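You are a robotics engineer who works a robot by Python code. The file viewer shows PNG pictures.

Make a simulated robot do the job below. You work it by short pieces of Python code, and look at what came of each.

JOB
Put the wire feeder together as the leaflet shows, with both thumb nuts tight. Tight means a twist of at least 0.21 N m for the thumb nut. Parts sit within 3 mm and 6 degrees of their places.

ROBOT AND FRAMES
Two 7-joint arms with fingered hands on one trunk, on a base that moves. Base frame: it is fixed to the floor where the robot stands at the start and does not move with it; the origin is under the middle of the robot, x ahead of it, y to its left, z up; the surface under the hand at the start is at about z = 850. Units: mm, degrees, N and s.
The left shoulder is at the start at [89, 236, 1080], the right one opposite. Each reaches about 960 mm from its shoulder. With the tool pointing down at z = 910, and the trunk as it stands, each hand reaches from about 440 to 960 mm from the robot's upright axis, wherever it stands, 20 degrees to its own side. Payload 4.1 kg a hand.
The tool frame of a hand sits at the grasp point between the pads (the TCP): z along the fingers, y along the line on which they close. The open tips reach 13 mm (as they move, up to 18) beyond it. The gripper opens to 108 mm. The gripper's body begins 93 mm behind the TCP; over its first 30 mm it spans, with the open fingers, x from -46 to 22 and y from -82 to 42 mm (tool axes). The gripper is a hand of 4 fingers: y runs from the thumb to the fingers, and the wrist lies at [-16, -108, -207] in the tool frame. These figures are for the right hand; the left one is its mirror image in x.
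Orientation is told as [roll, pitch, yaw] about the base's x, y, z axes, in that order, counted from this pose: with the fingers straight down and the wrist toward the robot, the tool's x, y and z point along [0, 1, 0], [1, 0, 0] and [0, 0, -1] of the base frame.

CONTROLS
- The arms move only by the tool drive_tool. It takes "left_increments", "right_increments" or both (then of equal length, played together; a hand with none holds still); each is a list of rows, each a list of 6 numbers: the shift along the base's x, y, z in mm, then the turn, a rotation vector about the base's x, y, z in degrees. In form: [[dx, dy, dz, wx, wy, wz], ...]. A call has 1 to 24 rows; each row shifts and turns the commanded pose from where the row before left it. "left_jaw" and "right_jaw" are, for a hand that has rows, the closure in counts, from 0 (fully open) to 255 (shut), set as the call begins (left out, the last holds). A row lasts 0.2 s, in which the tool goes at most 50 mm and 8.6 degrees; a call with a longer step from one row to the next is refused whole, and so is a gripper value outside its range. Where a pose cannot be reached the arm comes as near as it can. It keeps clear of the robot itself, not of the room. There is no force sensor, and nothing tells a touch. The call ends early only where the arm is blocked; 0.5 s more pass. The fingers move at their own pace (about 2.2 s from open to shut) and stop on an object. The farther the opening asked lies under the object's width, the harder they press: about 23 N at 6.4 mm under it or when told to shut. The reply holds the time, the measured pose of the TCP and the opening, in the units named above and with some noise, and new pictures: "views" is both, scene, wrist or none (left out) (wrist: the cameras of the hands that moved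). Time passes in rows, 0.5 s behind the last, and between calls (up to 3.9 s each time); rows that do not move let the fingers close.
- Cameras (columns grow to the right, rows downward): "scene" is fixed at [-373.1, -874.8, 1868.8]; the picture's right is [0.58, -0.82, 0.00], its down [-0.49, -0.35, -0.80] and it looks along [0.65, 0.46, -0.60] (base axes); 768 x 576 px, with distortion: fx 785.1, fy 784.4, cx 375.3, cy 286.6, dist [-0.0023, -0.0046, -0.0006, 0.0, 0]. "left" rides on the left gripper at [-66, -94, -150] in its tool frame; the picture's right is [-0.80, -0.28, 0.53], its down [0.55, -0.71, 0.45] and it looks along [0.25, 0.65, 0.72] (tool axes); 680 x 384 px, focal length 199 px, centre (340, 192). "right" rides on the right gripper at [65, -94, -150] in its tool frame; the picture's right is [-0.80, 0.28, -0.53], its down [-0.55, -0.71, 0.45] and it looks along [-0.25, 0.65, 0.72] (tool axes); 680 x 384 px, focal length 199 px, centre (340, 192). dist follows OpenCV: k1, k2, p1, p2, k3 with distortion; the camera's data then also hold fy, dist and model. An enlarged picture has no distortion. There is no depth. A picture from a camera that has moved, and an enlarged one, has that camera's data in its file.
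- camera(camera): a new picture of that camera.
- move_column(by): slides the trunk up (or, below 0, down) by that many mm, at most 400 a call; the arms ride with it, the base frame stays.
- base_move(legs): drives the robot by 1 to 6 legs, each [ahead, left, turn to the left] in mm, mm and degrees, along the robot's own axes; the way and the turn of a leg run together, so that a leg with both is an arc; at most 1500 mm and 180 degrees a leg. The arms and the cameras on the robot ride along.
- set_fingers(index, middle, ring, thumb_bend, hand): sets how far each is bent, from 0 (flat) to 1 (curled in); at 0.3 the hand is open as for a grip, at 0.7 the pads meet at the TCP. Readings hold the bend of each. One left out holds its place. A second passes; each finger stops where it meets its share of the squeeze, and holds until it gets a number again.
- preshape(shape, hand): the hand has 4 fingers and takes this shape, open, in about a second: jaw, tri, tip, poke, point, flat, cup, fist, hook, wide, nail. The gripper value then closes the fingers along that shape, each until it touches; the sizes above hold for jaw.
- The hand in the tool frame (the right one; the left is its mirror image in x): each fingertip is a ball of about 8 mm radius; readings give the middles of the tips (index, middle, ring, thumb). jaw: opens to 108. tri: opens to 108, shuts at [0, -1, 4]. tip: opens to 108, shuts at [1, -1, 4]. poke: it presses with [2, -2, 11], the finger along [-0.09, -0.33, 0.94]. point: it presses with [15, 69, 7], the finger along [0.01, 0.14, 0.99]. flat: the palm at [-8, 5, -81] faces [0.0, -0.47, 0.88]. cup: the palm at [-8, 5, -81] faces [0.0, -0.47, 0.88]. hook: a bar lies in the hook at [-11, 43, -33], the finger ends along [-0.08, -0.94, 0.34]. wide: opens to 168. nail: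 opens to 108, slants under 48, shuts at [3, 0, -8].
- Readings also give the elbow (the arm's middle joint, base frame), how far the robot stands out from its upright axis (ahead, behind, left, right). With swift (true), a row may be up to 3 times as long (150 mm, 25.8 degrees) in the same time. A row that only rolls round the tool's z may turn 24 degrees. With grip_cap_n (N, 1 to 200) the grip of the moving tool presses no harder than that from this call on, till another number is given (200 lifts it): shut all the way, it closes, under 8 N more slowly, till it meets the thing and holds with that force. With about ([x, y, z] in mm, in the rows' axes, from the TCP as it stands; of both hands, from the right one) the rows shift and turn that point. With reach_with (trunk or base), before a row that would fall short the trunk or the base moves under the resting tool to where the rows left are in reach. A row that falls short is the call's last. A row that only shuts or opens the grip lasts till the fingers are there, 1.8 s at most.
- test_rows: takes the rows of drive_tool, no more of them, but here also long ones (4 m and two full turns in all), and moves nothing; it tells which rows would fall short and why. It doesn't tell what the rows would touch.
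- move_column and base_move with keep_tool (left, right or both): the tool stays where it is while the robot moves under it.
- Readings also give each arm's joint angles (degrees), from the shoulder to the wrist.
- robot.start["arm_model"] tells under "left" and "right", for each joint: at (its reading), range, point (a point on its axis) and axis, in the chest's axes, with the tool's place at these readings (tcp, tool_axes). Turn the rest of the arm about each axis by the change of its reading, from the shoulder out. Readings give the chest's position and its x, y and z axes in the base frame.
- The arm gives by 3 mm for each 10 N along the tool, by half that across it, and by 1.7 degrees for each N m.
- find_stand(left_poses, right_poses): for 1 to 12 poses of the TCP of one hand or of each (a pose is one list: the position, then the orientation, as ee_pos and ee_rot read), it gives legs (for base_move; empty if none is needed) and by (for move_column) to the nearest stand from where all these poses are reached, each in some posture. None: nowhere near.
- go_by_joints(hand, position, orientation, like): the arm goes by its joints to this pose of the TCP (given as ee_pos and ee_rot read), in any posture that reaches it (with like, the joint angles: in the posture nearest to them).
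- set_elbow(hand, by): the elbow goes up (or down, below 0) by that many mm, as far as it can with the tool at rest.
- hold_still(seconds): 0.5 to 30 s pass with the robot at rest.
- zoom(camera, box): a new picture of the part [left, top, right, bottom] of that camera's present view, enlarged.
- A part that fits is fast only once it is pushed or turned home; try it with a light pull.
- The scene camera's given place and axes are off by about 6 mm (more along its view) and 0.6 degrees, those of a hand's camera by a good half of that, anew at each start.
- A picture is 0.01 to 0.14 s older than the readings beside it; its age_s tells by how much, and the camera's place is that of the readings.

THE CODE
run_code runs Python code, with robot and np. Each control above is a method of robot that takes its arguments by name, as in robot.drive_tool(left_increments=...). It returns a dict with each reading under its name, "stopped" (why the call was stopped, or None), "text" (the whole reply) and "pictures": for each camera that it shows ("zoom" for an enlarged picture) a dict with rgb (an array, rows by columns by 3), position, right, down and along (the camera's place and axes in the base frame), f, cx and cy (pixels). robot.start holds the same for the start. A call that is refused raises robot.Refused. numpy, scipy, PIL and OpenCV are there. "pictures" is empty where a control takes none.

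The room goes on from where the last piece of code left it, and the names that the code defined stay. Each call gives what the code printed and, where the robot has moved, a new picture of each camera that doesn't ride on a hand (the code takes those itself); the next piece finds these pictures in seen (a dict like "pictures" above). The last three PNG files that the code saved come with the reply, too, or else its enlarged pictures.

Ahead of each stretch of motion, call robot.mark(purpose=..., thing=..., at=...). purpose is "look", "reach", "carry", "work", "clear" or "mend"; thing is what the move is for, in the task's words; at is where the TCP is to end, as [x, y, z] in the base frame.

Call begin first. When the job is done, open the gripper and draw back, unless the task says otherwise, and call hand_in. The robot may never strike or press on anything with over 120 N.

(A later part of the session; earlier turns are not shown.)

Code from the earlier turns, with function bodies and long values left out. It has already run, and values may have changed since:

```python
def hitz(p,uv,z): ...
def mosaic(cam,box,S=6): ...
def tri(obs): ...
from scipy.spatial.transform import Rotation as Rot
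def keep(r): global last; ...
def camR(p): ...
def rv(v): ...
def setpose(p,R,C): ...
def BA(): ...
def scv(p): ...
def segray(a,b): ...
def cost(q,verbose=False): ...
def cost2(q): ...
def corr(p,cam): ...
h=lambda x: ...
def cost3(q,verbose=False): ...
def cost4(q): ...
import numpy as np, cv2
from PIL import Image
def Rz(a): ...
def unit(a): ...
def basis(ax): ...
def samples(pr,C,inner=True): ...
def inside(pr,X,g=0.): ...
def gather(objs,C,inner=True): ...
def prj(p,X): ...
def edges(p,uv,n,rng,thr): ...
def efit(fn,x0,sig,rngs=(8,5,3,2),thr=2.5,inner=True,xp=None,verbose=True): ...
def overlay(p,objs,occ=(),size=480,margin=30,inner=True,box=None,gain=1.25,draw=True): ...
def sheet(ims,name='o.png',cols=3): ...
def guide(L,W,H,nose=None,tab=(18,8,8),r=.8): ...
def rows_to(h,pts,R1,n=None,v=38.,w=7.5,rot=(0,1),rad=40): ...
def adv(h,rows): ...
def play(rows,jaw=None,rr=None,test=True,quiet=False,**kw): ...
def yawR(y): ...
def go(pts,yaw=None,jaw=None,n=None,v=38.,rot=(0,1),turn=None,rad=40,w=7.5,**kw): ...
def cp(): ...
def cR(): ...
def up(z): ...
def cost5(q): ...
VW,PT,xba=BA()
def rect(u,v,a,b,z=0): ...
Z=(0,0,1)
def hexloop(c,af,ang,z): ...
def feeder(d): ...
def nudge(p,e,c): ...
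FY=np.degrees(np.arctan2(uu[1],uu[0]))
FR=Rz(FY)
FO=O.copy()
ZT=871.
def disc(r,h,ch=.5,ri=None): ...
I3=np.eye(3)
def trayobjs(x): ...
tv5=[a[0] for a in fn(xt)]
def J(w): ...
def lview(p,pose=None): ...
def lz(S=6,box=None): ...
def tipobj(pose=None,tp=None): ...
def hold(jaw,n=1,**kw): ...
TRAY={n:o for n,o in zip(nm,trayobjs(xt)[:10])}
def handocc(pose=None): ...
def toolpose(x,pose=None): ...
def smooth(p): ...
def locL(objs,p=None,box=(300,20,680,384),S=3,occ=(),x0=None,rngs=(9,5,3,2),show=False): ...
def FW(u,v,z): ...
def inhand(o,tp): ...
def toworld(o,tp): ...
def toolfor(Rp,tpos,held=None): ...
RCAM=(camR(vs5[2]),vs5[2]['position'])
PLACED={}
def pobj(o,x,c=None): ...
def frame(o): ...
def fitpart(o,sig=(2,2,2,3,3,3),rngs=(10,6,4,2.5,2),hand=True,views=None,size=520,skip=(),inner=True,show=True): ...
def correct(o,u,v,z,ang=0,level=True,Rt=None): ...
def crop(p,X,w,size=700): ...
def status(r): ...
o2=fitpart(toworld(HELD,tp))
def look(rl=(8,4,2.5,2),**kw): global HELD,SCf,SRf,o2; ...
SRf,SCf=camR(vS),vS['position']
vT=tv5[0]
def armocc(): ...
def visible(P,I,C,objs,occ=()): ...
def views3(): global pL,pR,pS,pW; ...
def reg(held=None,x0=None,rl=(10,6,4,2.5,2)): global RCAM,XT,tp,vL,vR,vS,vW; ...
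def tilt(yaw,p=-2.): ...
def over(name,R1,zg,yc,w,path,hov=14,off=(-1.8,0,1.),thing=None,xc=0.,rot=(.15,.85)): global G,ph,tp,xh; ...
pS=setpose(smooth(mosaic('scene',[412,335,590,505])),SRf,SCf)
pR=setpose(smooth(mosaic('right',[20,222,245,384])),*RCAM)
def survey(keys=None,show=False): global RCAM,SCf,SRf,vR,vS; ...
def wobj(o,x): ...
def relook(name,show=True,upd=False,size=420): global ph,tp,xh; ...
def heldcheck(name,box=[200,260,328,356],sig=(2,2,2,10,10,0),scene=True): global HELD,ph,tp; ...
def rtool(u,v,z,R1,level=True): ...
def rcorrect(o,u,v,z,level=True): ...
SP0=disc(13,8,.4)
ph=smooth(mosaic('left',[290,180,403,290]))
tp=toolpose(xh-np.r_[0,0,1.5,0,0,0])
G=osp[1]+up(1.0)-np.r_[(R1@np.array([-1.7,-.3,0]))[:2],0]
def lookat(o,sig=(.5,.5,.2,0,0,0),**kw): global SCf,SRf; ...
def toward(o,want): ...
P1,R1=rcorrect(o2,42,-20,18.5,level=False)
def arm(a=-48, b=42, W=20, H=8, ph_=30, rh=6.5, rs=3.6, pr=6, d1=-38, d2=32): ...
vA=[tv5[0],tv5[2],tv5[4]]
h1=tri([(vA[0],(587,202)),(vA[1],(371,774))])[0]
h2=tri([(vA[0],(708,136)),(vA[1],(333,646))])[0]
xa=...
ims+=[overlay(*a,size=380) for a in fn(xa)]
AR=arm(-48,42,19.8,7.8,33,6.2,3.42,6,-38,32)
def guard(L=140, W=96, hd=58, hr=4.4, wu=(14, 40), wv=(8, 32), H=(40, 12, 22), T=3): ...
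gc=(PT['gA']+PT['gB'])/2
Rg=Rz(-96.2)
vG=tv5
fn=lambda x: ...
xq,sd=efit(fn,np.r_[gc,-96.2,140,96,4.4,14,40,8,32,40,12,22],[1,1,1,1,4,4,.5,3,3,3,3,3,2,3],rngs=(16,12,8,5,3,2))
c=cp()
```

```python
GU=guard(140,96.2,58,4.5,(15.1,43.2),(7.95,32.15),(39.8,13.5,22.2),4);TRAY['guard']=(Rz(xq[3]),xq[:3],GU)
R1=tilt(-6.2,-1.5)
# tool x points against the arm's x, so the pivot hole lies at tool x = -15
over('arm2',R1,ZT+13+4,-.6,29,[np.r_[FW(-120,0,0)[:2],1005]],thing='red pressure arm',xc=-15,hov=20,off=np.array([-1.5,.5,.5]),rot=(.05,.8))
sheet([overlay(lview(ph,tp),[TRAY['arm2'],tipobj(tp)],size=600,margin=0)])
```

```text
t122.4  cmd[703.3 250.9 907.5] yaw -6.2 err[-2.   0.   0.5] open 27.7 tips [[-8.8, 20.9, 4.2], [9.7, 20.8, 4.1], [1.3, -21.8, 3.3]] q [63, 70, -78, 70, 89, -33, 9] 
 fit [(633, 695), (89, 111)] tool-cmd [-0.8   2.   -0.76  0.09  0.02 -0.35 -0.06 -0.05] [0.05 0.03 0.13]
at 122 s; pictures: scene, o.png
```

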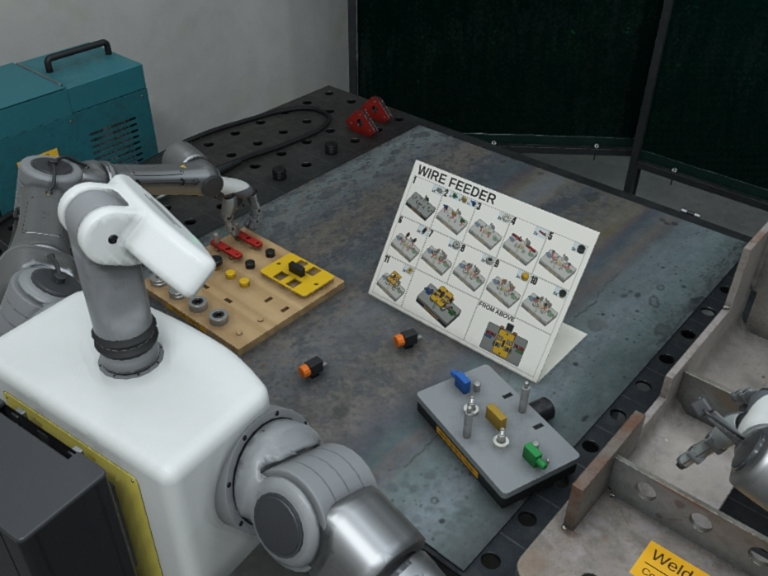

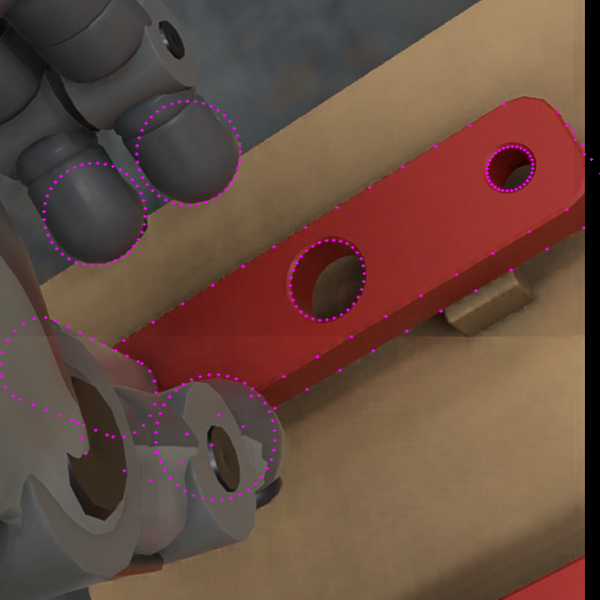

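```python
go([G-xh[:3]+up(.3)+cR()@np.array([-.7,0,0])],n=4);hold(255)
relook('arm2',show=False,upd=True);HELD=inhand(TRAY['arm2'],tp);print(HELD[1]);del TRAY['arm2']
P1,R1=toolfor(FR,FW(80,20,24));P1-=np.array([-.7,0,1.5])
robot.mark(purpose='carry',thing='red pressure arm',at=(P1-up(18)).round().tolist())
c=cp();go([c+up(75),np.r_[FW(-130,10,0)[:2],1005],np.r_[P1[:2],1005],P1],yaw=R1,v=45,rad=35,rot=(.1,.8))
look(rl=(12,8,4,2.5,2),rngs=(14,10,6,4,2.5,2))
```

```text
t123.5  cmd[702.5 248.7 889.1] yaw -6.2 err[-0.8 -0.8 -2. ] open 27.7 tips [[-8.8, 20.9, 4.2], [9.7, 20.8, 4.1], [1.3, -21.8, 3.3]] q [62, 69, -78, 69, 88, -31, 10] 
t124.8  cmd[702.5 248.7 889.1] yaw -6.2 err[-0.3 -1.7 -0.5] open 17.3 tips [[-7.2, 14.9, 3.7], [10.0, 14.8, 4.2], [0.9, -15.3, 1.7]] q [62, 69, -78, 69, 88, -31, 10] 
 fit [(585, 651), (76, 101)] tool-cmd [-0.11  0.49 -0.44  0.12 -0.08 -0.4   1.6  -0.89] [0.03 0.03 0.13]
[-13.6    0.18   9.4 ]
t130.9  cmd[ 491.2 -577.2  941.7] yaw -25.3 err[ 0.1 -0.3  1.9] open 15.5 tips [[-10.3, 13.7, 4.0], [8.9, 14.1, 4.0], [-0.3, -15.8, 1.9]] q [85, 3, -85, 91, 41, -75, 89] 
t131.6  cmd[ 491.2 -577.2  933.1] yaw -25.3 err[ 0.4 -1.   1.1] open 15.5 tips [[-10.3, 13.7, 4.0], [8.9, 14.1, 4.0], [-0.3, -15.8, 1.9]] q [84, 3, -86, 90, 40, -74, 89] 
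 fit [(255, 312), (132, 170)] tool-cmd [ 0.22 -0.21  2.56 -0.47  0.2  -0.06] sd [0.06 0.04 0.12]
 fit [(372, 502)] scene [-0.02  0.02  0.   -0.    0.    0.05] fit [(277, 332)] right [ 0.07 -0.17 -0.05  0.03  0.01 -0.  ]
 fit [(87, 92), (118, 129), (77, 92)] d [ 0.6  -1.76  0.73 -0.54  0.72 -0.98] sd [0.05 0.04 0.08 0.3  0.16 0.09] 
  pose in feeder [80.36 19.06 25.9 ] [-0.53  0.22 -1.04]
  in hand [-14.09  -1.65   8.63]
at 132 s; pictures: scene, o.png
```

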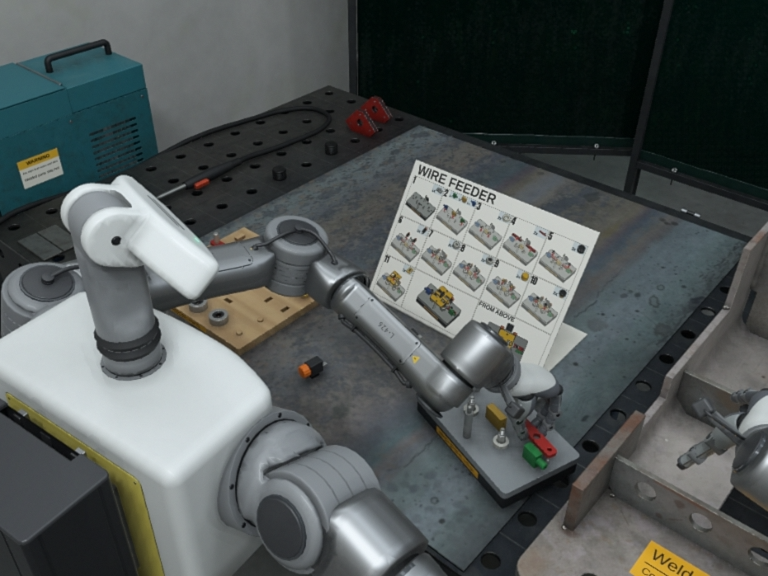

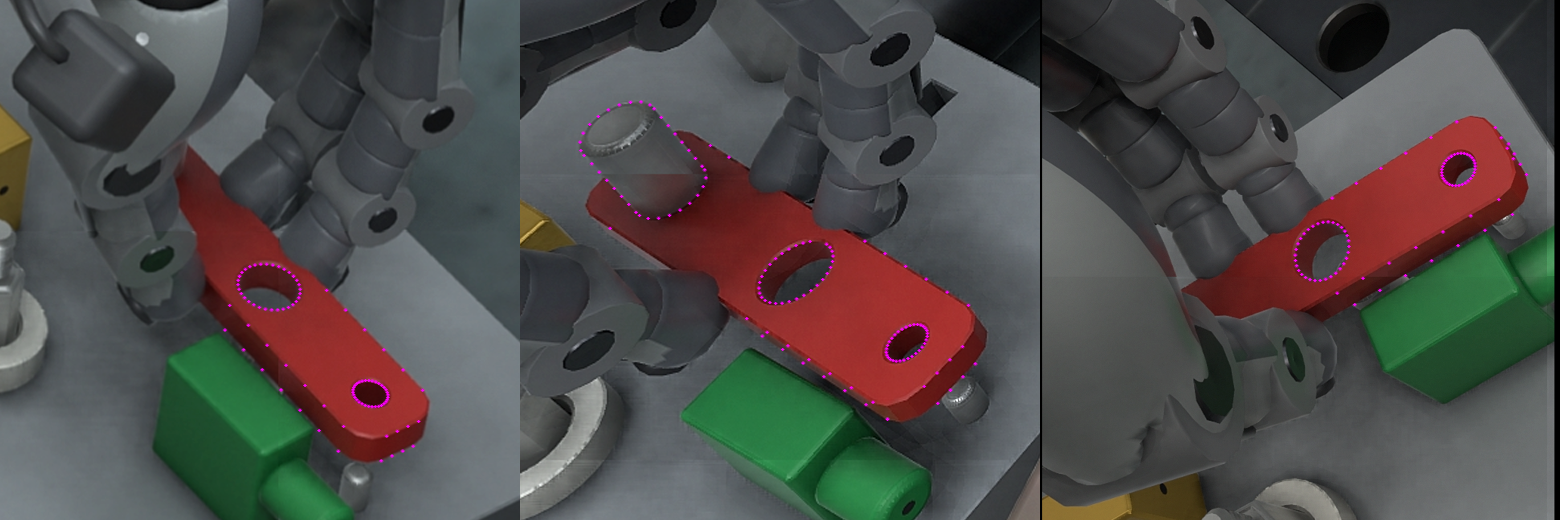

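```python
P1,R1=correct(o2,80,20,20)
play(np.r_[rows_to('left',[P1],R1,n=2),[[0,0,-3.5,0,0,0]]*2])
look(size=400)
```

```text
t133.6  cmd[ 491.9 -577.1  920.1] yaw -24.2 err[-1.5 -0.1  0.5] open 16.0 tips [[-9.0, 13.6, 3.9], [8.9, 14.1, 4.0], [-0.3, -15.8, 1.9]] q [83, 2, -87, 90, 38, -74, 90] 
 fit [(188, 219), (101, 134)] tool-cmd [-0.41 -0.52  1.72 -0.27  0.18 -0.29] sd [0.07 0.04 0.13]
 fit [(279, 387)] scene [-0.   -0.03 -0.   -0.    0.   -0.03] fit [(199, 246)] right [-0.04  0.14  0.1   0.   -0.   -0.  ]
 fit [(79, 82), (122, 131), (73, 82)] d [-0.33  0.21  0.41  0.3  -0.79  0.72] sd [0.05 0.04 0.09 0.31 0.16 0.09] 
  pose in feeder [80.31 19.75 12.53] [ 0.23 -0.6   0.5 ]
  in hand [-13.9   -1.37   8.22]
at 134 s; pictures: scene, o.png
```

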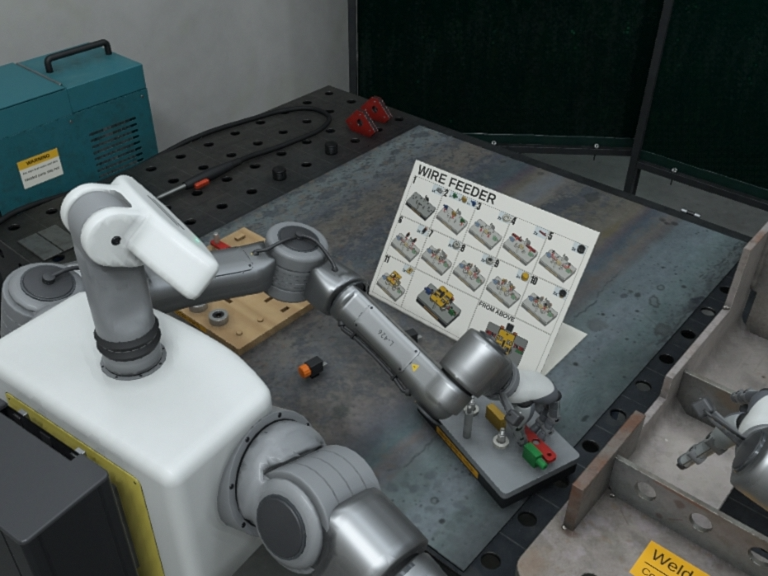

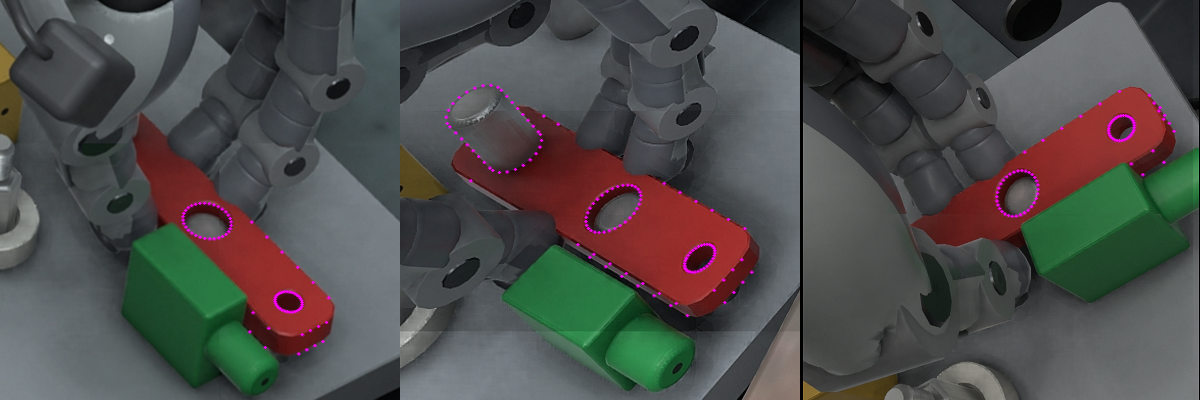

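```python
go([cp()+FR@np.array([-.2,.1,-6.6])],n=3);hold(J(25))
views3();reg(None,x0=XT);o2=fitpart((FR,FW(80,20,1),AR),sig=(1,1,4,3,3,2),rngs=(16,10,6,4,2.5,2),size=400)
```

```text
t134.7  cmd[ 492.  -577.   913.5] yaw -24.2 err[-1.1 -1.1  0.9] open 15.9 tips [[-9.7, 14.4, 4.4], [8.9, 14.1, 4.0], [-0.3, -15.8, 1.9]] q [83, 2, -87, 89, 38, -74, 90] 
t136.8  cmd[ 492.  -577.   913.5] yaw -24.2 err[-2.  -1.6 -0.3] open 23.6 tips [[-10.2, 19.2, 3.2], [8.7, 19.2, 3.6], [0.9, -19.4, 2.6]] q [82, 2, -87, 89, 38, -74, 90] 
 fit [(195, 253), (106, 183)] tool-cmd [-1.44 -0.52  2.05 -0.3   0.18 -0.32] sd [0.06 0.03 0.12]
 fit [(248, 365)] scene [-0.   -0.03 -0.   -0.    0.   -0.02] fit [(193, 294)] right [-0.31 -0.06  0.15  0.   -0.01 -0.02]
 fit [(16, 44), (54, 118), (12, 51)] d [-0.14 -0.03 -0.45  2.03  4.5   1.43] sd [0.13 0.09 0.21 0.39 0.27 0.15] 
  pose in feeder [79.07 20.32  0.59] [1.98 4.52 1.35]
at 137 s; pictures: scene, o.png
```

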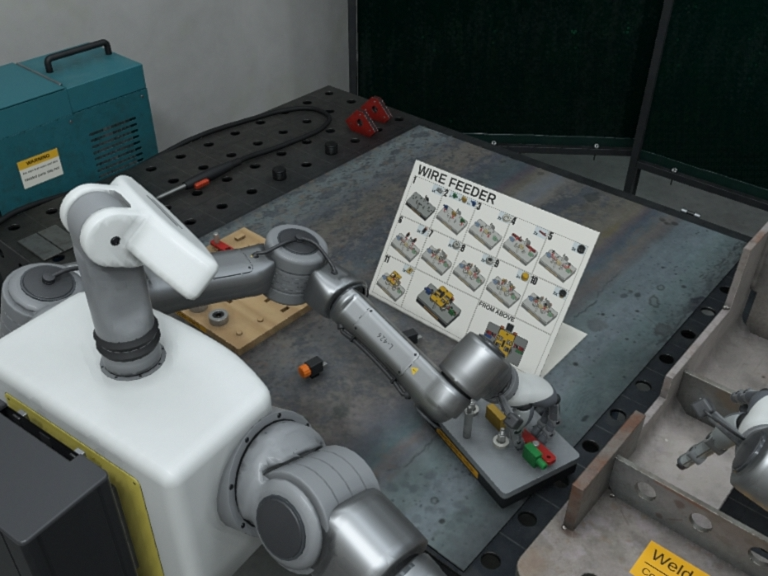

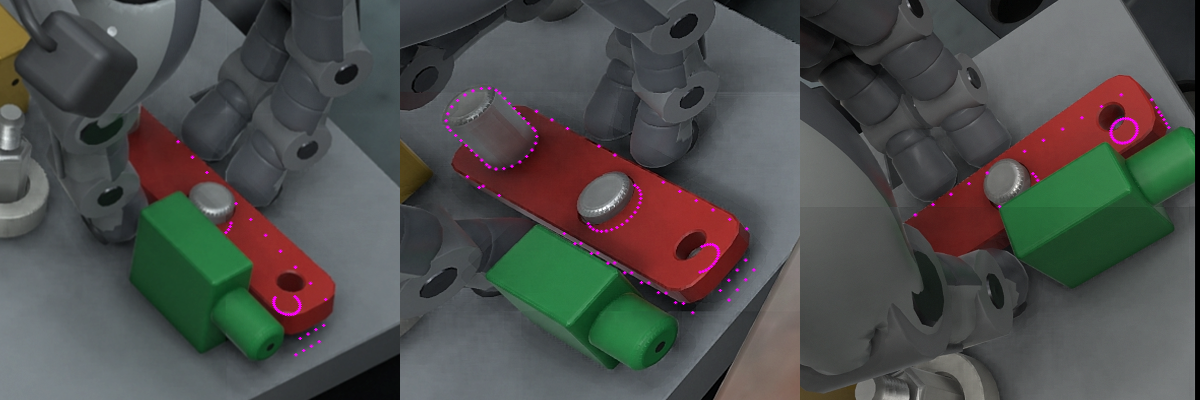

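```python
o2=fitpart((FR@rv(np.radians([0,-3,0])),FW(80,20,5),AR),sig=(1,1,4,3,3,2),rngs=(10,6,4,2.5,2),size=520)
print(FR.T@(o2[1]+o2[0]@np.array([32,0,0])-FO))
```

```text
fit [(57, 60), (118, 127), (55, 64)] d [ 0.2  -0.26  0.02  1.21 -0.45  1.06] sd [0.05 0.04 0.1  0.31 0.16 0.08] 
  pose in feeder [80.28 19.96  5.02] [ 1.27 -3.44  1.07]
[112.21  20.51   6.95]
at 137 s; pictures: o.png
```

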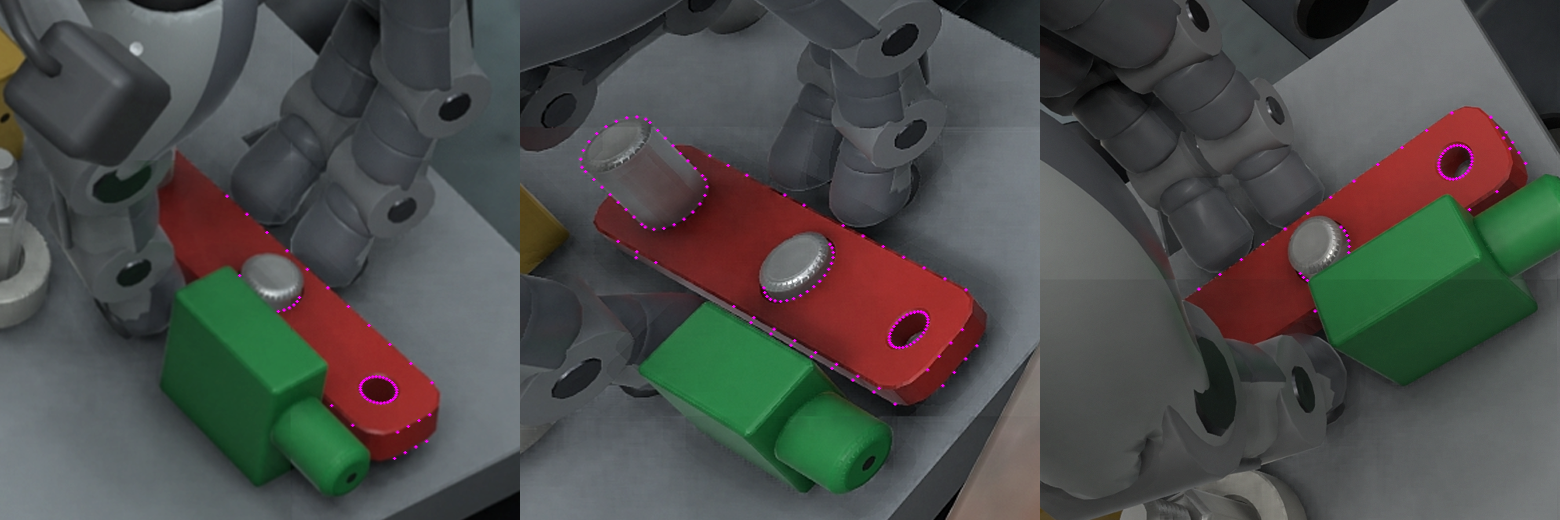

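```python
c=cp();T1=FW(105,-.5,21)-XT[:3]
robot.mark(purpose='work',thing='red pressure arm, press home',at=T1.round().tolist())
go([c+up(38),np.r_[T1[:2],c[2]+38],T1+up(10)],jaw=J(29),v=20,rad=14)
play([[0,0,-3,0,0,0],[0,0,-3,0,0,0],[0,0,-2.5,0,0,0],[0,0,-1.5,0,0,0]])
views3();reg(None,x0=XT);o2=fitpart((FR,FW(80,20,.5),AR),sig=(1,1,4,3,3,2),rngs=(8,6,4,2.5,2),size=400)
```

```text
t138.7  cmd[ 457.4 -603.2  930.1] yaw -24.2 err[-1.6 -1.6  1.9] open 28.7 tips [[-10.4, 21.0, 4.4], [8.8, 21.0, 3.9], [0.7, -22.6, 2.2]] q [88, -1, -89, 91, 42, -75, 96] 
t139.9  cmd[ 457.4 -603.2  920.1] yaw -24.2 err[-1.1 -2.2 -0.7] open 28.8 tips [[-10.4, 21.0, 4.4], [8.8, 21.0, 3.9], [0.7, -22.6, 2.2]] q [89, -1, -92, 90, 42, -73, 97] 
 fit [(86, 129), (71, 121)] tool-cmd [-0.33 -1.26  1.35 -0.18  0.23 -0.25] sd [0.17 0.05 0.24]
 fit [(117, 170)] scene [-0.01  0.01  0.   -0.   -0.    0.  ] fit [(145, 212)] right [ 0.02  0.11 -0.24 -0.   -0.01 -0.  ]
 fit [(6, 6), (23, 37), (5, 6)] d [ 0.03  0.11 -0.18  2.11 -0.67 -0.75] sd [0.31 0.17 1.   1.09 1.23 0.22] 
  pose in feeder [80.15 20.48  0.32] [ 2.1  -0.69 -0.74]
at 140 s; pictures: scene, o.png
```

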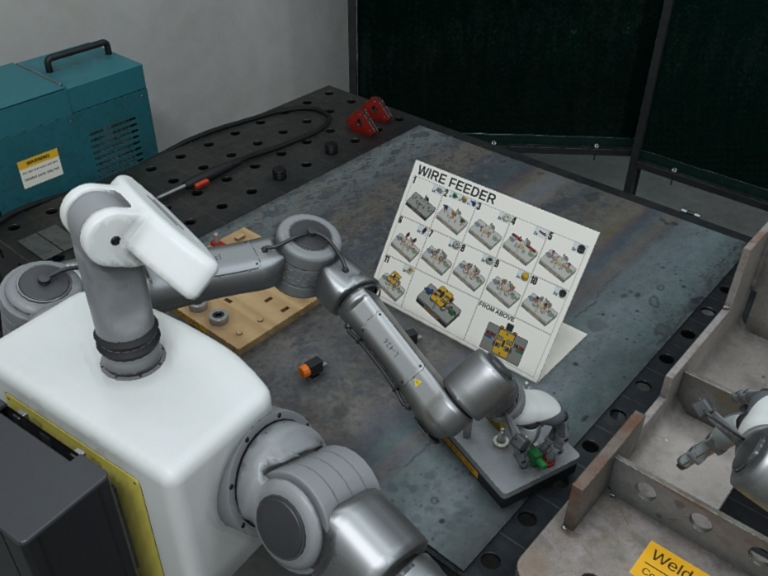

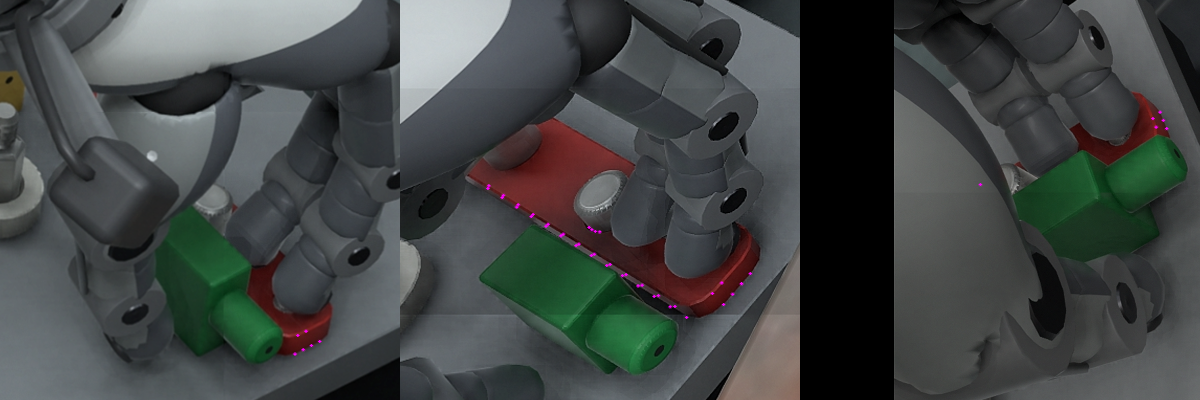

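```python
PLACED['armR']=(FR,FW(80,20,0),AR)
c=cp();robot.mark(purpose='clear',thing='red pressure arm',at=(c+up(85)).round().tolist())
R1=tilt(83.8,-1.5)
over('arm1',R1,879.2+26+4,1.6-38,24,[c+up(88),np.r_[FW(-130,0,0)[:2],1010]],thing='second red pressure arm',xc=0,hov=22,off=np.array([-1,1,0]),rot=(.2,.85))
survey(['armR','spL','spR','green'])
```

```text
t145.3  cmd[644.8 278.1 940.1] yaw 83.8 err[-0.7  0.4  1.3] open 22.4 tips [[-9.5, 19.3, 5.4], [9.6, 19.0, 4.0], [0.9, -20.4, 2.3]] q [69, 67, -84, 79, 58, -85, 116] 
t146.5  cmd[644.8 278.1 931.2] yaw 83.8 err[ 0.2 -1.2  0.3] open 22.4 tips [[-9.5, 19.3, 5.4], [9.6, 19.0, 4.0], [0.9, -20.4, 2.3]] q [69, 67, -84, 79, 58, -85, 117] 
 fit [(190, 228), (65, 78)] tool-cmd [-0.53  2.5   0.47 -0.2   0.08 -0.33 -0.02 -0.09] [0.2  0.17 0.25]
 fit [(303, 369)] [ 0.01  0.02  0.01  0.   -0.   -0.01] fit [(333, 387)] [ 0.19  0.51  0.17 -0.02  0.    0.03]
 fit [(88, 107), (110, 137)] armR [80.59 20.29  0.47] [ 0.76 -0.49  0.  ]
 fit [(32, 53), (57, 68)] spL [-42.1  -19.62  -0.02] [  0.16   0.65 114.87]
 fit [(41, 68), (55, 68)] spR [ 41.59 -19.87   0.1 ] [  0.06   0.67 114.85]
 fit [(99, 118), (88, 113)] green [95.97 -0.17  0.51] [-0.2  -0.29  1.27]
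at 147 s; pictures: scene, o.png
```

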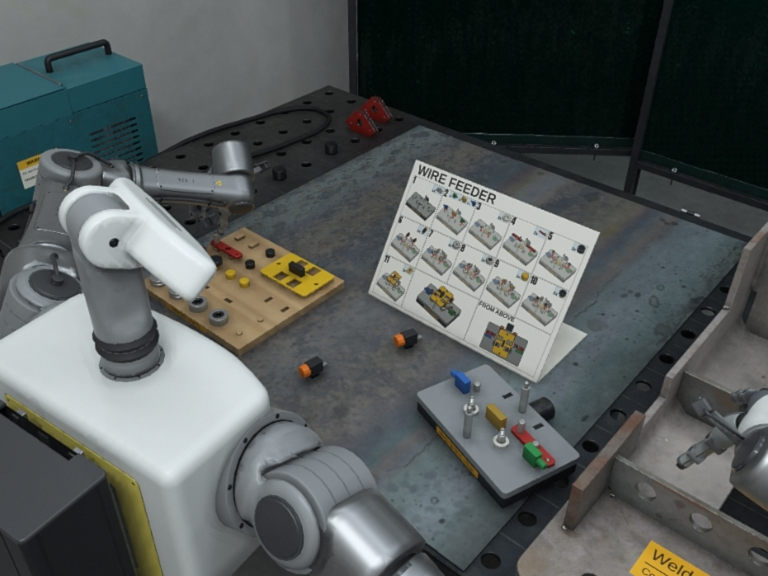

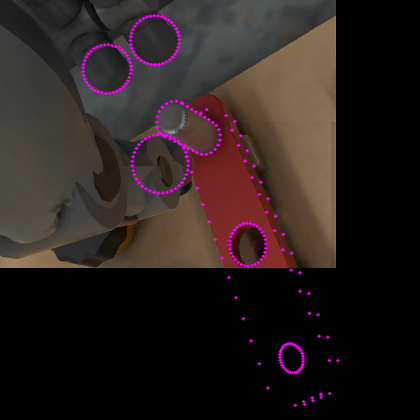

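```python
go([G-xh[:3]],n=4,jaw=J(20));hold(255)
relook('arm1',show=False,upd=True);HELD=inhand(TRAY['arm1'],tp);print(HELD[1])
robot.mark(purpose='carry',thing='second red pressure arm',at=FW(-42,20,30).round().tolist())
play([[0,0,4,0,0,0],[0,0,8,0,0,0],[0,0,8,0,0,0]])
ph=smooth(mosaic('left',[290,190,403,350]));tp=toolpose(xh);o=toworld(HELD,tp)
ps=setpose(smooth(mosaic('scene',[160,180,288,276])),camR(vT),vT['position'])
x,sd=efit(lambda x:[(lview(ph,tp),[wobj(o,x)],[handocc(tp)])],np.zeros(6),[3,3,2,4,4,6],rngs=(20,12,8,4,2.5,2));print(x,sd);HELD=inhand(wobj(o,x),tp)
sheet([overlay(v,[wobj(o,x),tipobj(tp)],size=560,margin=30) for v in(lview(ph,tp),ps)])
```

```text
t147.6  cmd[644.4 276.6 908.7] yaw 83.8 err[-1.8 -0.4  0.7] open 19.1 tips [[-9.3, 16.9, 5.3], [9.7, 16.8, 3.5], [0.7, -17.8, 3.5]] q [67, 66, -84, 78, 56, -84, 118] 
t148.7  cmd[644.4 276.6 908.7] yaw 83.8 err[-1.8 -0.4  0.8] open 0.1 tips [[-9.9, 8.2, 4.8], [9.8, 5.4, 4.5], [-1.1, -9.7, 2.9]] q [67, 66, -84, 78, 56, -84, 118] 
 fit [(103, 194), (24, 59)] tool-cmd [-0.1   2.49  1.88 -0.71  0.18 -0.98  1.06 -0.37] [0.25 0.14 0.42]
[ -1.34 -36.97  30.91]
t149.8  cmd[644.4 276.6 928.7] yaw 83.8 err[-1.9 -0.4  1.1] open 0.1 tips [[-10.3, 6.6, 3.2], [9.3, -0.4, 0.3], [-3.5, 0.9, -0.2]] q [68, 67, -83, 79, 57, -85, 118] 
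 fit [(19, 128)] [-0.66  0.63 -0.89 -4.83  3.09 -2.64] [0.43 0.46 1.19 1.23 1.49 0.45]
at 150 s; pictures: scene, o.png
```

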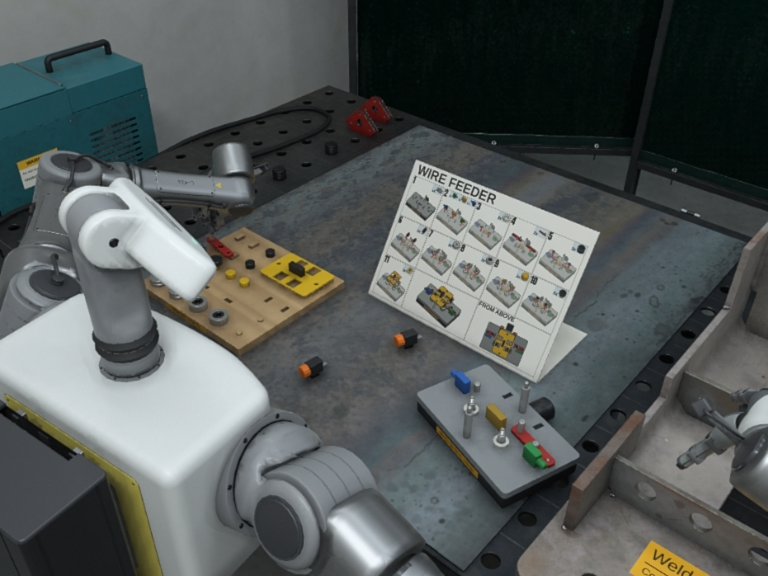

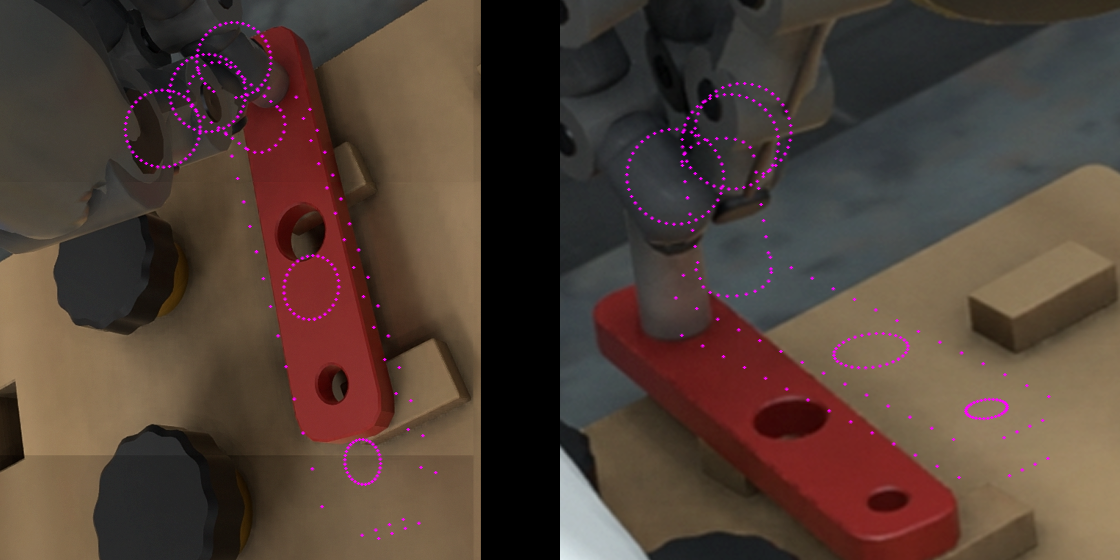

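```python
pw=smooth(mosaic('left',[300,20,680,384],3));oth=[v for k,v in TRAY.items() if k!='arm1']
xh,sd=efit(lambda x:[(lview(pw,toolpose(x)),oth,[handocc(toolpose(x))])],[-.5,2.5,.5,-.2,.1,-.3],[2,2,2,.3,.3,.3],rngs=(9,5,3,2));tp=toolpose(xh);print(xh,sd)
vl=lview(ph,tp);k=(np.ptp(prj(vl,gather([wobj(o,x),tipobj(toolpose(xh))],vl['position'])[0]),axis=0).max()+60)
Image.fromarray(ph['rgb']).save('a.png');Image.fromarray(ps['rgb']).save('b.png')
```

```text
fit [(99, 101)] [-1.6   2.08 -0.51 -0.17  0.26 -0.33] [0.24 0.23 0.56 0.26 0.22 0.06]
at 150 s; pictures: a.png, b.png
```

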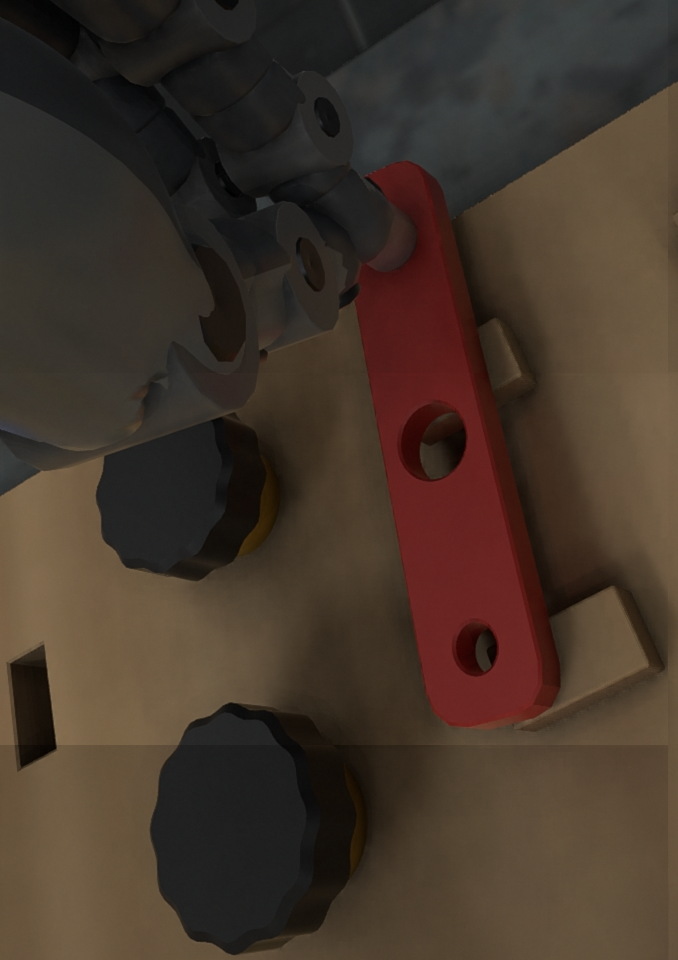

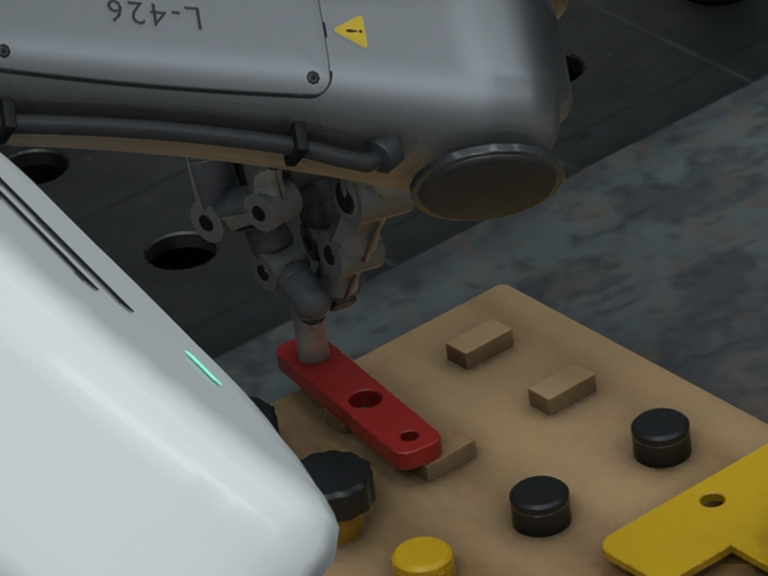

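```python
A1,e1=tri([(vl,(432,440)),(ps,(366,399))]);A2,e2=tri([(vl,(475,647)),(ps,(410,435))]);print(A1,e1,A2,e2)
o=(Rz(np.degrees(np.arctan2(*(A2-A1)[1::-1]))),A1-up(7.8),AR)
x,sd=efit(lambda x:[(v,[wobj(o,x)],[handocc(tp)]) for v in(vl,ps)],np.zeros(6),[2,2,2,4,4,4],rngs=(10,6,4,2.5,2));o=wobj(o,x);print(x,sd);print(o[1],Rot.from_matrix(o[0]).as_euler('xyz',degrees=True),'pin top',o[1]+o[0]@np.array([-38,0,33]),'tips',tp[0]+np.array(last['left_fingertips'])@tp[1].T)
sheet([overlay(v,[o],size=520,margin=50) for v in(vl,ps)])
```

```text
[637.1  261.48 887.19] [0.08 0.08] [628.65 230.62 887.49] [0.06 0.06]
 fit [(113, 119), (129, 136)] [-0.1   0.14 -0.2   0.05  0.72 -0.04] [0.05 0.05 0.07 0.19 0.48 0.09]
[636.95 261.62 879.18] [  -0.71   -0.15 -105.36] pin top [647.43 298.23 912.08] tips [[653.75 284.09 925.12]
 [633.49 279.3  927.95]
 [616.03 275.35 998.9 ]
 [646.35 279.12 928.42]]
at 150 s; pictures: o.png
```

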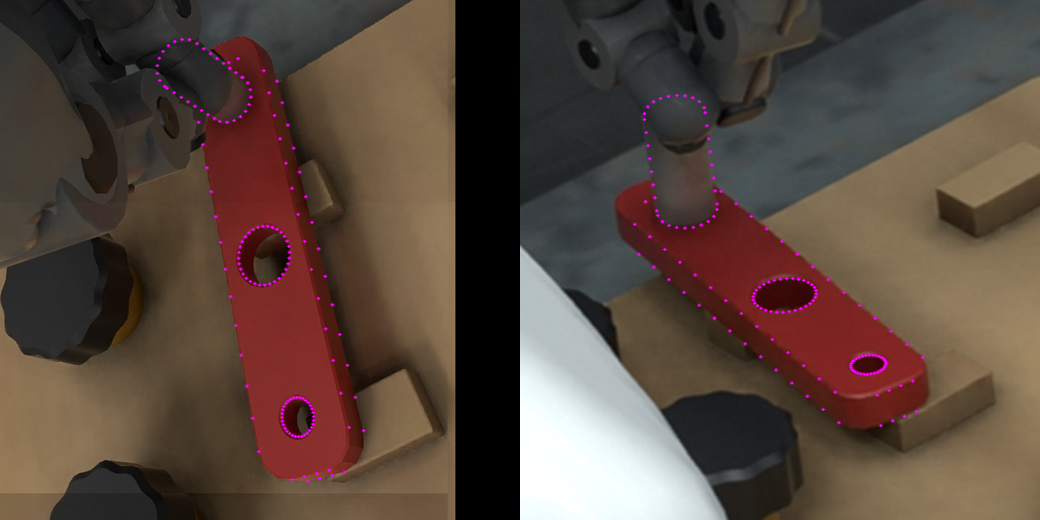

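```python
TRAY['arm1']=(Rz(-105.36),np.r_[o[1][:2],879.2],AR)
def nut(r=16,h=30,k=12,rb=10): return [('cyl',(0,0,h-k),Z,r,k,1.),('cyl',(0,0,0),Z,rb,h-k,.6)]
ARMOCC=False
fn=lambda x:[(v,[(I3,np.r_[x[:2],ZT],nut(*x[4:])),(I3,np.r_[x[2:4],ZT],nut(*x[4:]))],[]) for v in(tv5[0],tv5[2],tv5[3])]
xn,sd=efit(fn,[589.5,282,583.5,227,15.5,28,11,10],[3,3,3,3,1,3,3,1],rngs=(12,8,5,3,2));print(xn,sd);ims=[overlay(*a,size=400) for a in fn(xn)[:2]];ARMOCC=True
NUT=nut(*xn[4:]);TRAY['n1']=(I3,np.r_[xn[:2],ZT],NUT);TRAY['n2']=(I3,np.r_[xn[2:4],ZT],NUT)
R1=tilt(74.6,-1.5);G=np.r_[TRAY['arm1'][1][:2],879.2+25+4]-np.r_[(R1@np.array([-.2,1.4-38,4.]))[:2],0]
robot.mark(purpose='mend',thing='second red pressure arm, grip anew',at=G.round().tolist())
go([G-xh[:3]+up(24)],yaw=R1,jaw=J(24),n=6)
relook('arm1',show=False);ps=setpose(smooth(mosaic('scene',[160,180,288,276])),camR(vT),vT['position'])
sheet(ims+[overlay(v,[TRAY['arm1'],tipobj(tp)],size=400,margin=10,box=tuple(prj(v,(G+up(8))[None])[0])+(w,)) for v,w in((lview(ph,tp),450),(ps,250))],cols=4)
```

```text
fit [(159, 166), (103, 115), (82, 133)] [589.81 281.81 583.84 227.03  15.57  25.66  11.84   9.8 ] [0.06 0.11 0.07 0.1  0.04 0.17 0.21 0.09]
t151.3  cmd[648.  294.8 932.7] yaw 74.6 err[-1.7 -1.6 -0.1] open 23.9 tips [[-9.0, 18.7, 4.4], [8.0, 18.5, 4.9], [0.5, -20.0, 3.0]] q [67, 70, -84, 80, 55, -78, 110] 
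 fit [(244, 306), (75, 86)] tool-cmd [-2.32  1.82 -0.48 -0.07 -0.07 -0.03  0.04 -0.02] [0.18 0.17 0.2 ]
at 151 s; pictures: scene, o.png
```

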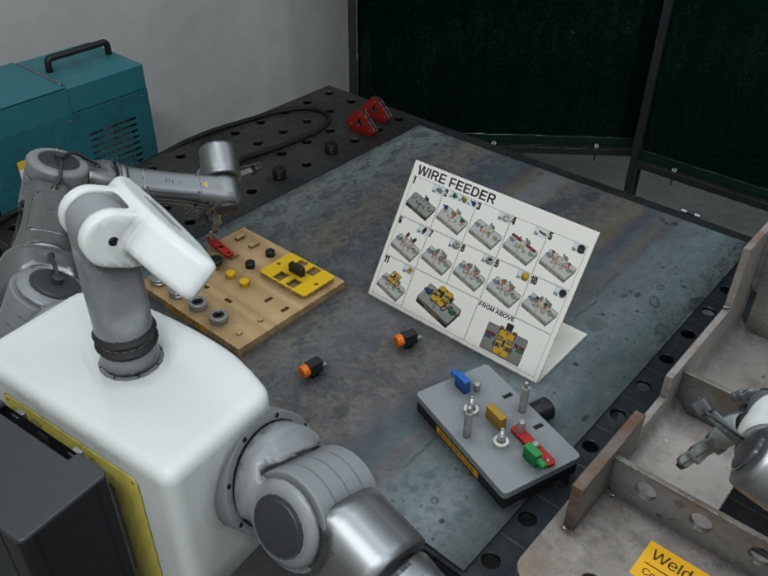

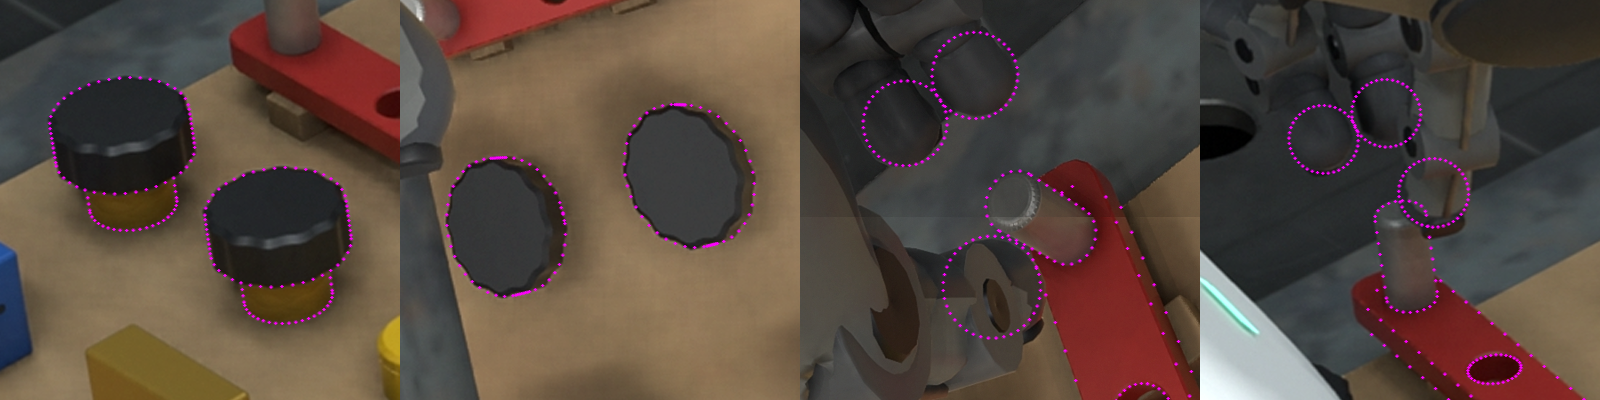

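```python
go([G-xh[:3]],n=4,jaw=J(20));hold(255,n=3,grip_cap_n=7)
def armfit(o):
    global tp,xh
    pw=smooth(mosaic('left',[300,20,680,384],3));ph=smooth(mosaic('left',[290,190,403,350]));oth=[v for k,v in TRAY.items() if k!='arm1']
    xh,sd=efit(lambda x:[(lview(pw,toolpose(x)),oth,[handocc(toolpose(x))])],xh,[2,2,2,.3,.3,.3],rngs=(9,5,3,2));tp=toolpose(xh);print(xh)
    ps=setpose(smooth(mosaic('scene',[160,180,288,276])),camR(vT),vT['position']);vl=lview(ph,tp)
    o=o or toworld(HELD,tp)
    x,sd=efit(lambda x:[(v,[wobj(o,x)],[handocc(tp)]) for v in(vl,ps)],np.zeros(6),[2,2,2,4,4,4],rngs=(16,10,6,4,2.5,2));o=wobj(o,x)
    H=inhand(o,tp);print(o[1],Rot.from_matrix(o[0]).as_euler('xyz',degrees=True),'pin in tool',H[1]+H[0]@np.array([-38,0,25]))
    sheet([overlay(v,[o],[handocc(tp)],size=520,margin=50) for v in(vl,ps)]);return H
HELD=armfit(TRAY['arm1'])
```

```text
t152.4  cmd[648.8 295.  908.7] yaw 74.6 err[-2.7 -2.3  0.6] open 18.8 tips [[-9.8, 17.7, 4.1], [9.0, 16.7, 3.2], [-0.1, -18.5, 3.6]] q [65, 68, -84, 79, 54, -76, 111] 
t153.9  cmd[648.8 295.  908.7] yaw 74.6 err[-2.7 -2.2  0.6] open 4.2 tips [[-9.3, 8.3, 4.0], [10.3, 7.7, 3.6], [-1.5, -11.1, 3.8]] q [65, 68, -84, 79, 54, -76, 111] 
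 fit [(110, 136)] [-2.08  1.88 -0.44  0.1  -0.04 -0.22]
 fit [(108, 113), (116, 122)] [637.43 261.02 879.41] [  -0.87    0.16 -104.08] pin in tool [-0.1   0.78  3.75]
at 154 s; pictures: scene, o.png
```

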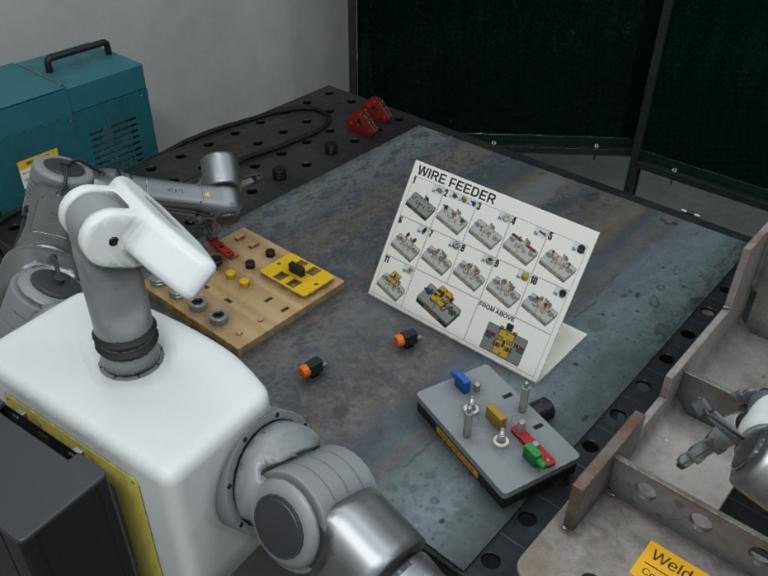

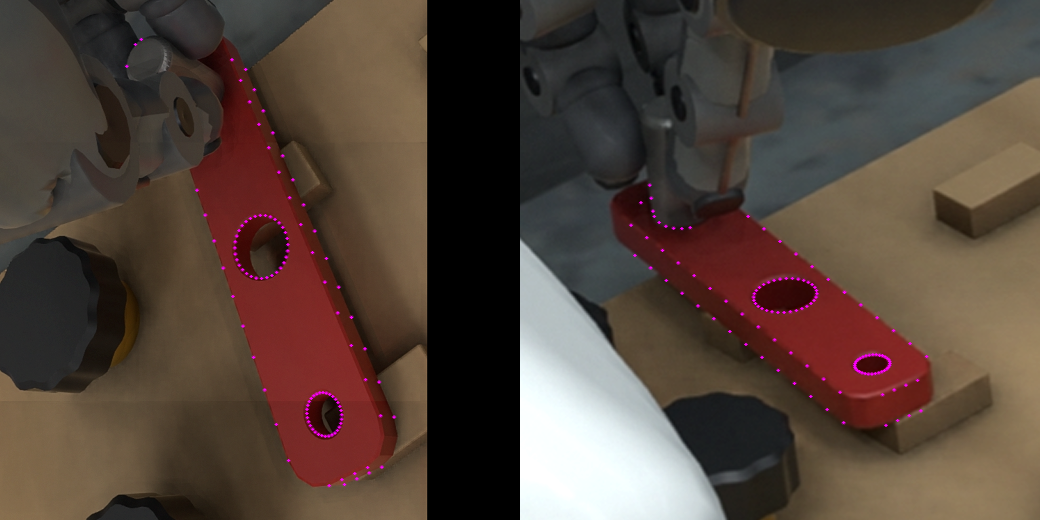

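```python
robot.mark(purpose='carry',thing='second red pressure arm',at=FW(-42,20,30).round().tolist())
play([[0,0,3,0,0,0],[0,0,6,0,0,0],[0,0,6,0,0,0]]);HELD=armfit(None)
```

```text
t155.0  cmd[648.8 295.  923.7] yaw 74.6 err[-1.6 -1.3  0.5] open 6.6 tips [[-9.0, 9.2, 3.9], [9.2, 9.1, 3.9], [-1.5, -11.1, 3.8]] q [67, 69, -85, 80, 55, -77, 110] 
 fit [(117, 148)] [-1.    2.25 -0.4   0.22 -0.03 -0.19]
 fit [(109, 115), (111, 121)] [639.02 263.04 892.57] [  -0.54    3.42 -104.01] pin in tool [-0.    1.    3.52]
at 155 s; pictures: scene, o.png
```

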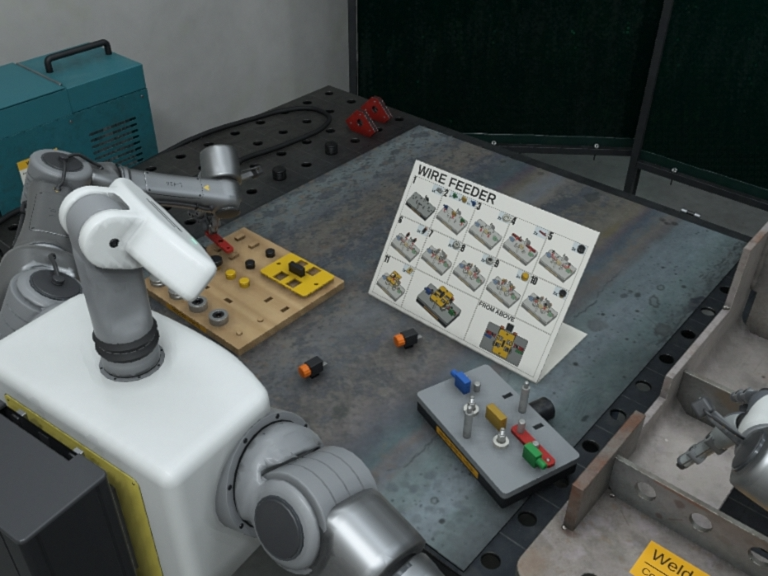

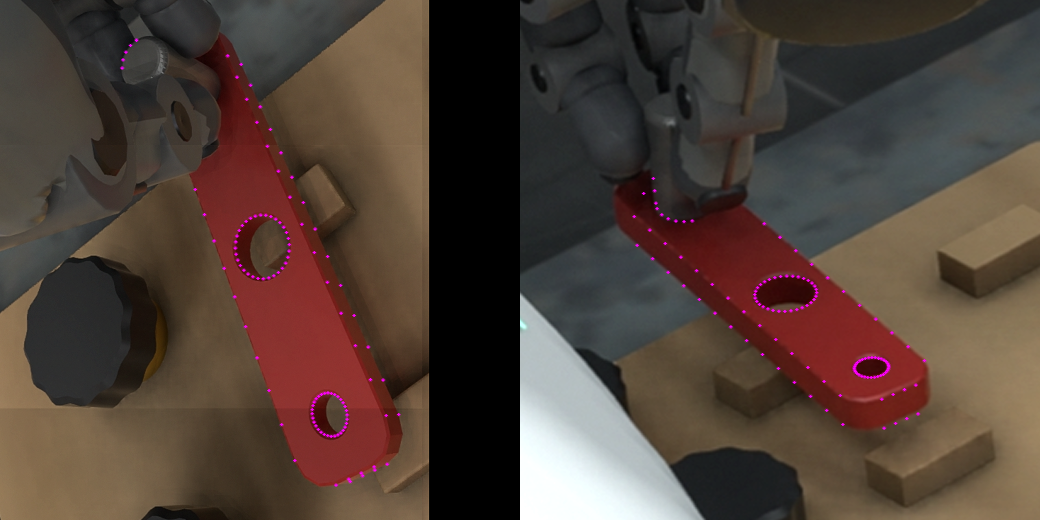

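```python
del TRAY['arm1']
turn=(FY+180-(-104.0))-360;print(turn)
R1=Rz(turn)@cR();P1=FW(-80,20,42)-R1@HELD[1]-np.array([-1,.3,1.5])
LBOX=[290,172,403,297]
def views3():
    global pS,pR,pL,pW
    pS=setpose(smooth(mosaic('scene',[412,335,590,505])),SRf,SCf)
    pR=smooth(mosaic('right',[20,222,245,384]));pR=setpose(pR,*RCAM)
    pL=smooth(mosaic('left',LBOX));pW=smooth(mosaic('left',[285,10,680,384],3.0))
c=cp();rows=rows_to('left',[c+up(62),[575,-150,992],np.r_[P1[:2],992],P1],np.radians([0,0,turn]),v=44,w=8.4,rot=(.03,.93),rad=30);print(len(rows),robot.test_rows(left_increments=np.r_[rows[:20],[rows[20:].sum(0)]].tolist())['text'])
```

```text
-190.8494457329766
28 every row is in reach
left fingertips at the last pose, as now bent (base frame): [[525.0, -482.0, 969.0], [542.0, -491.0, 969.0], [565.0, -483.0, 1042.0], [541.0, -468.0, 969.0]]
at 155 s; pictures: scene
```

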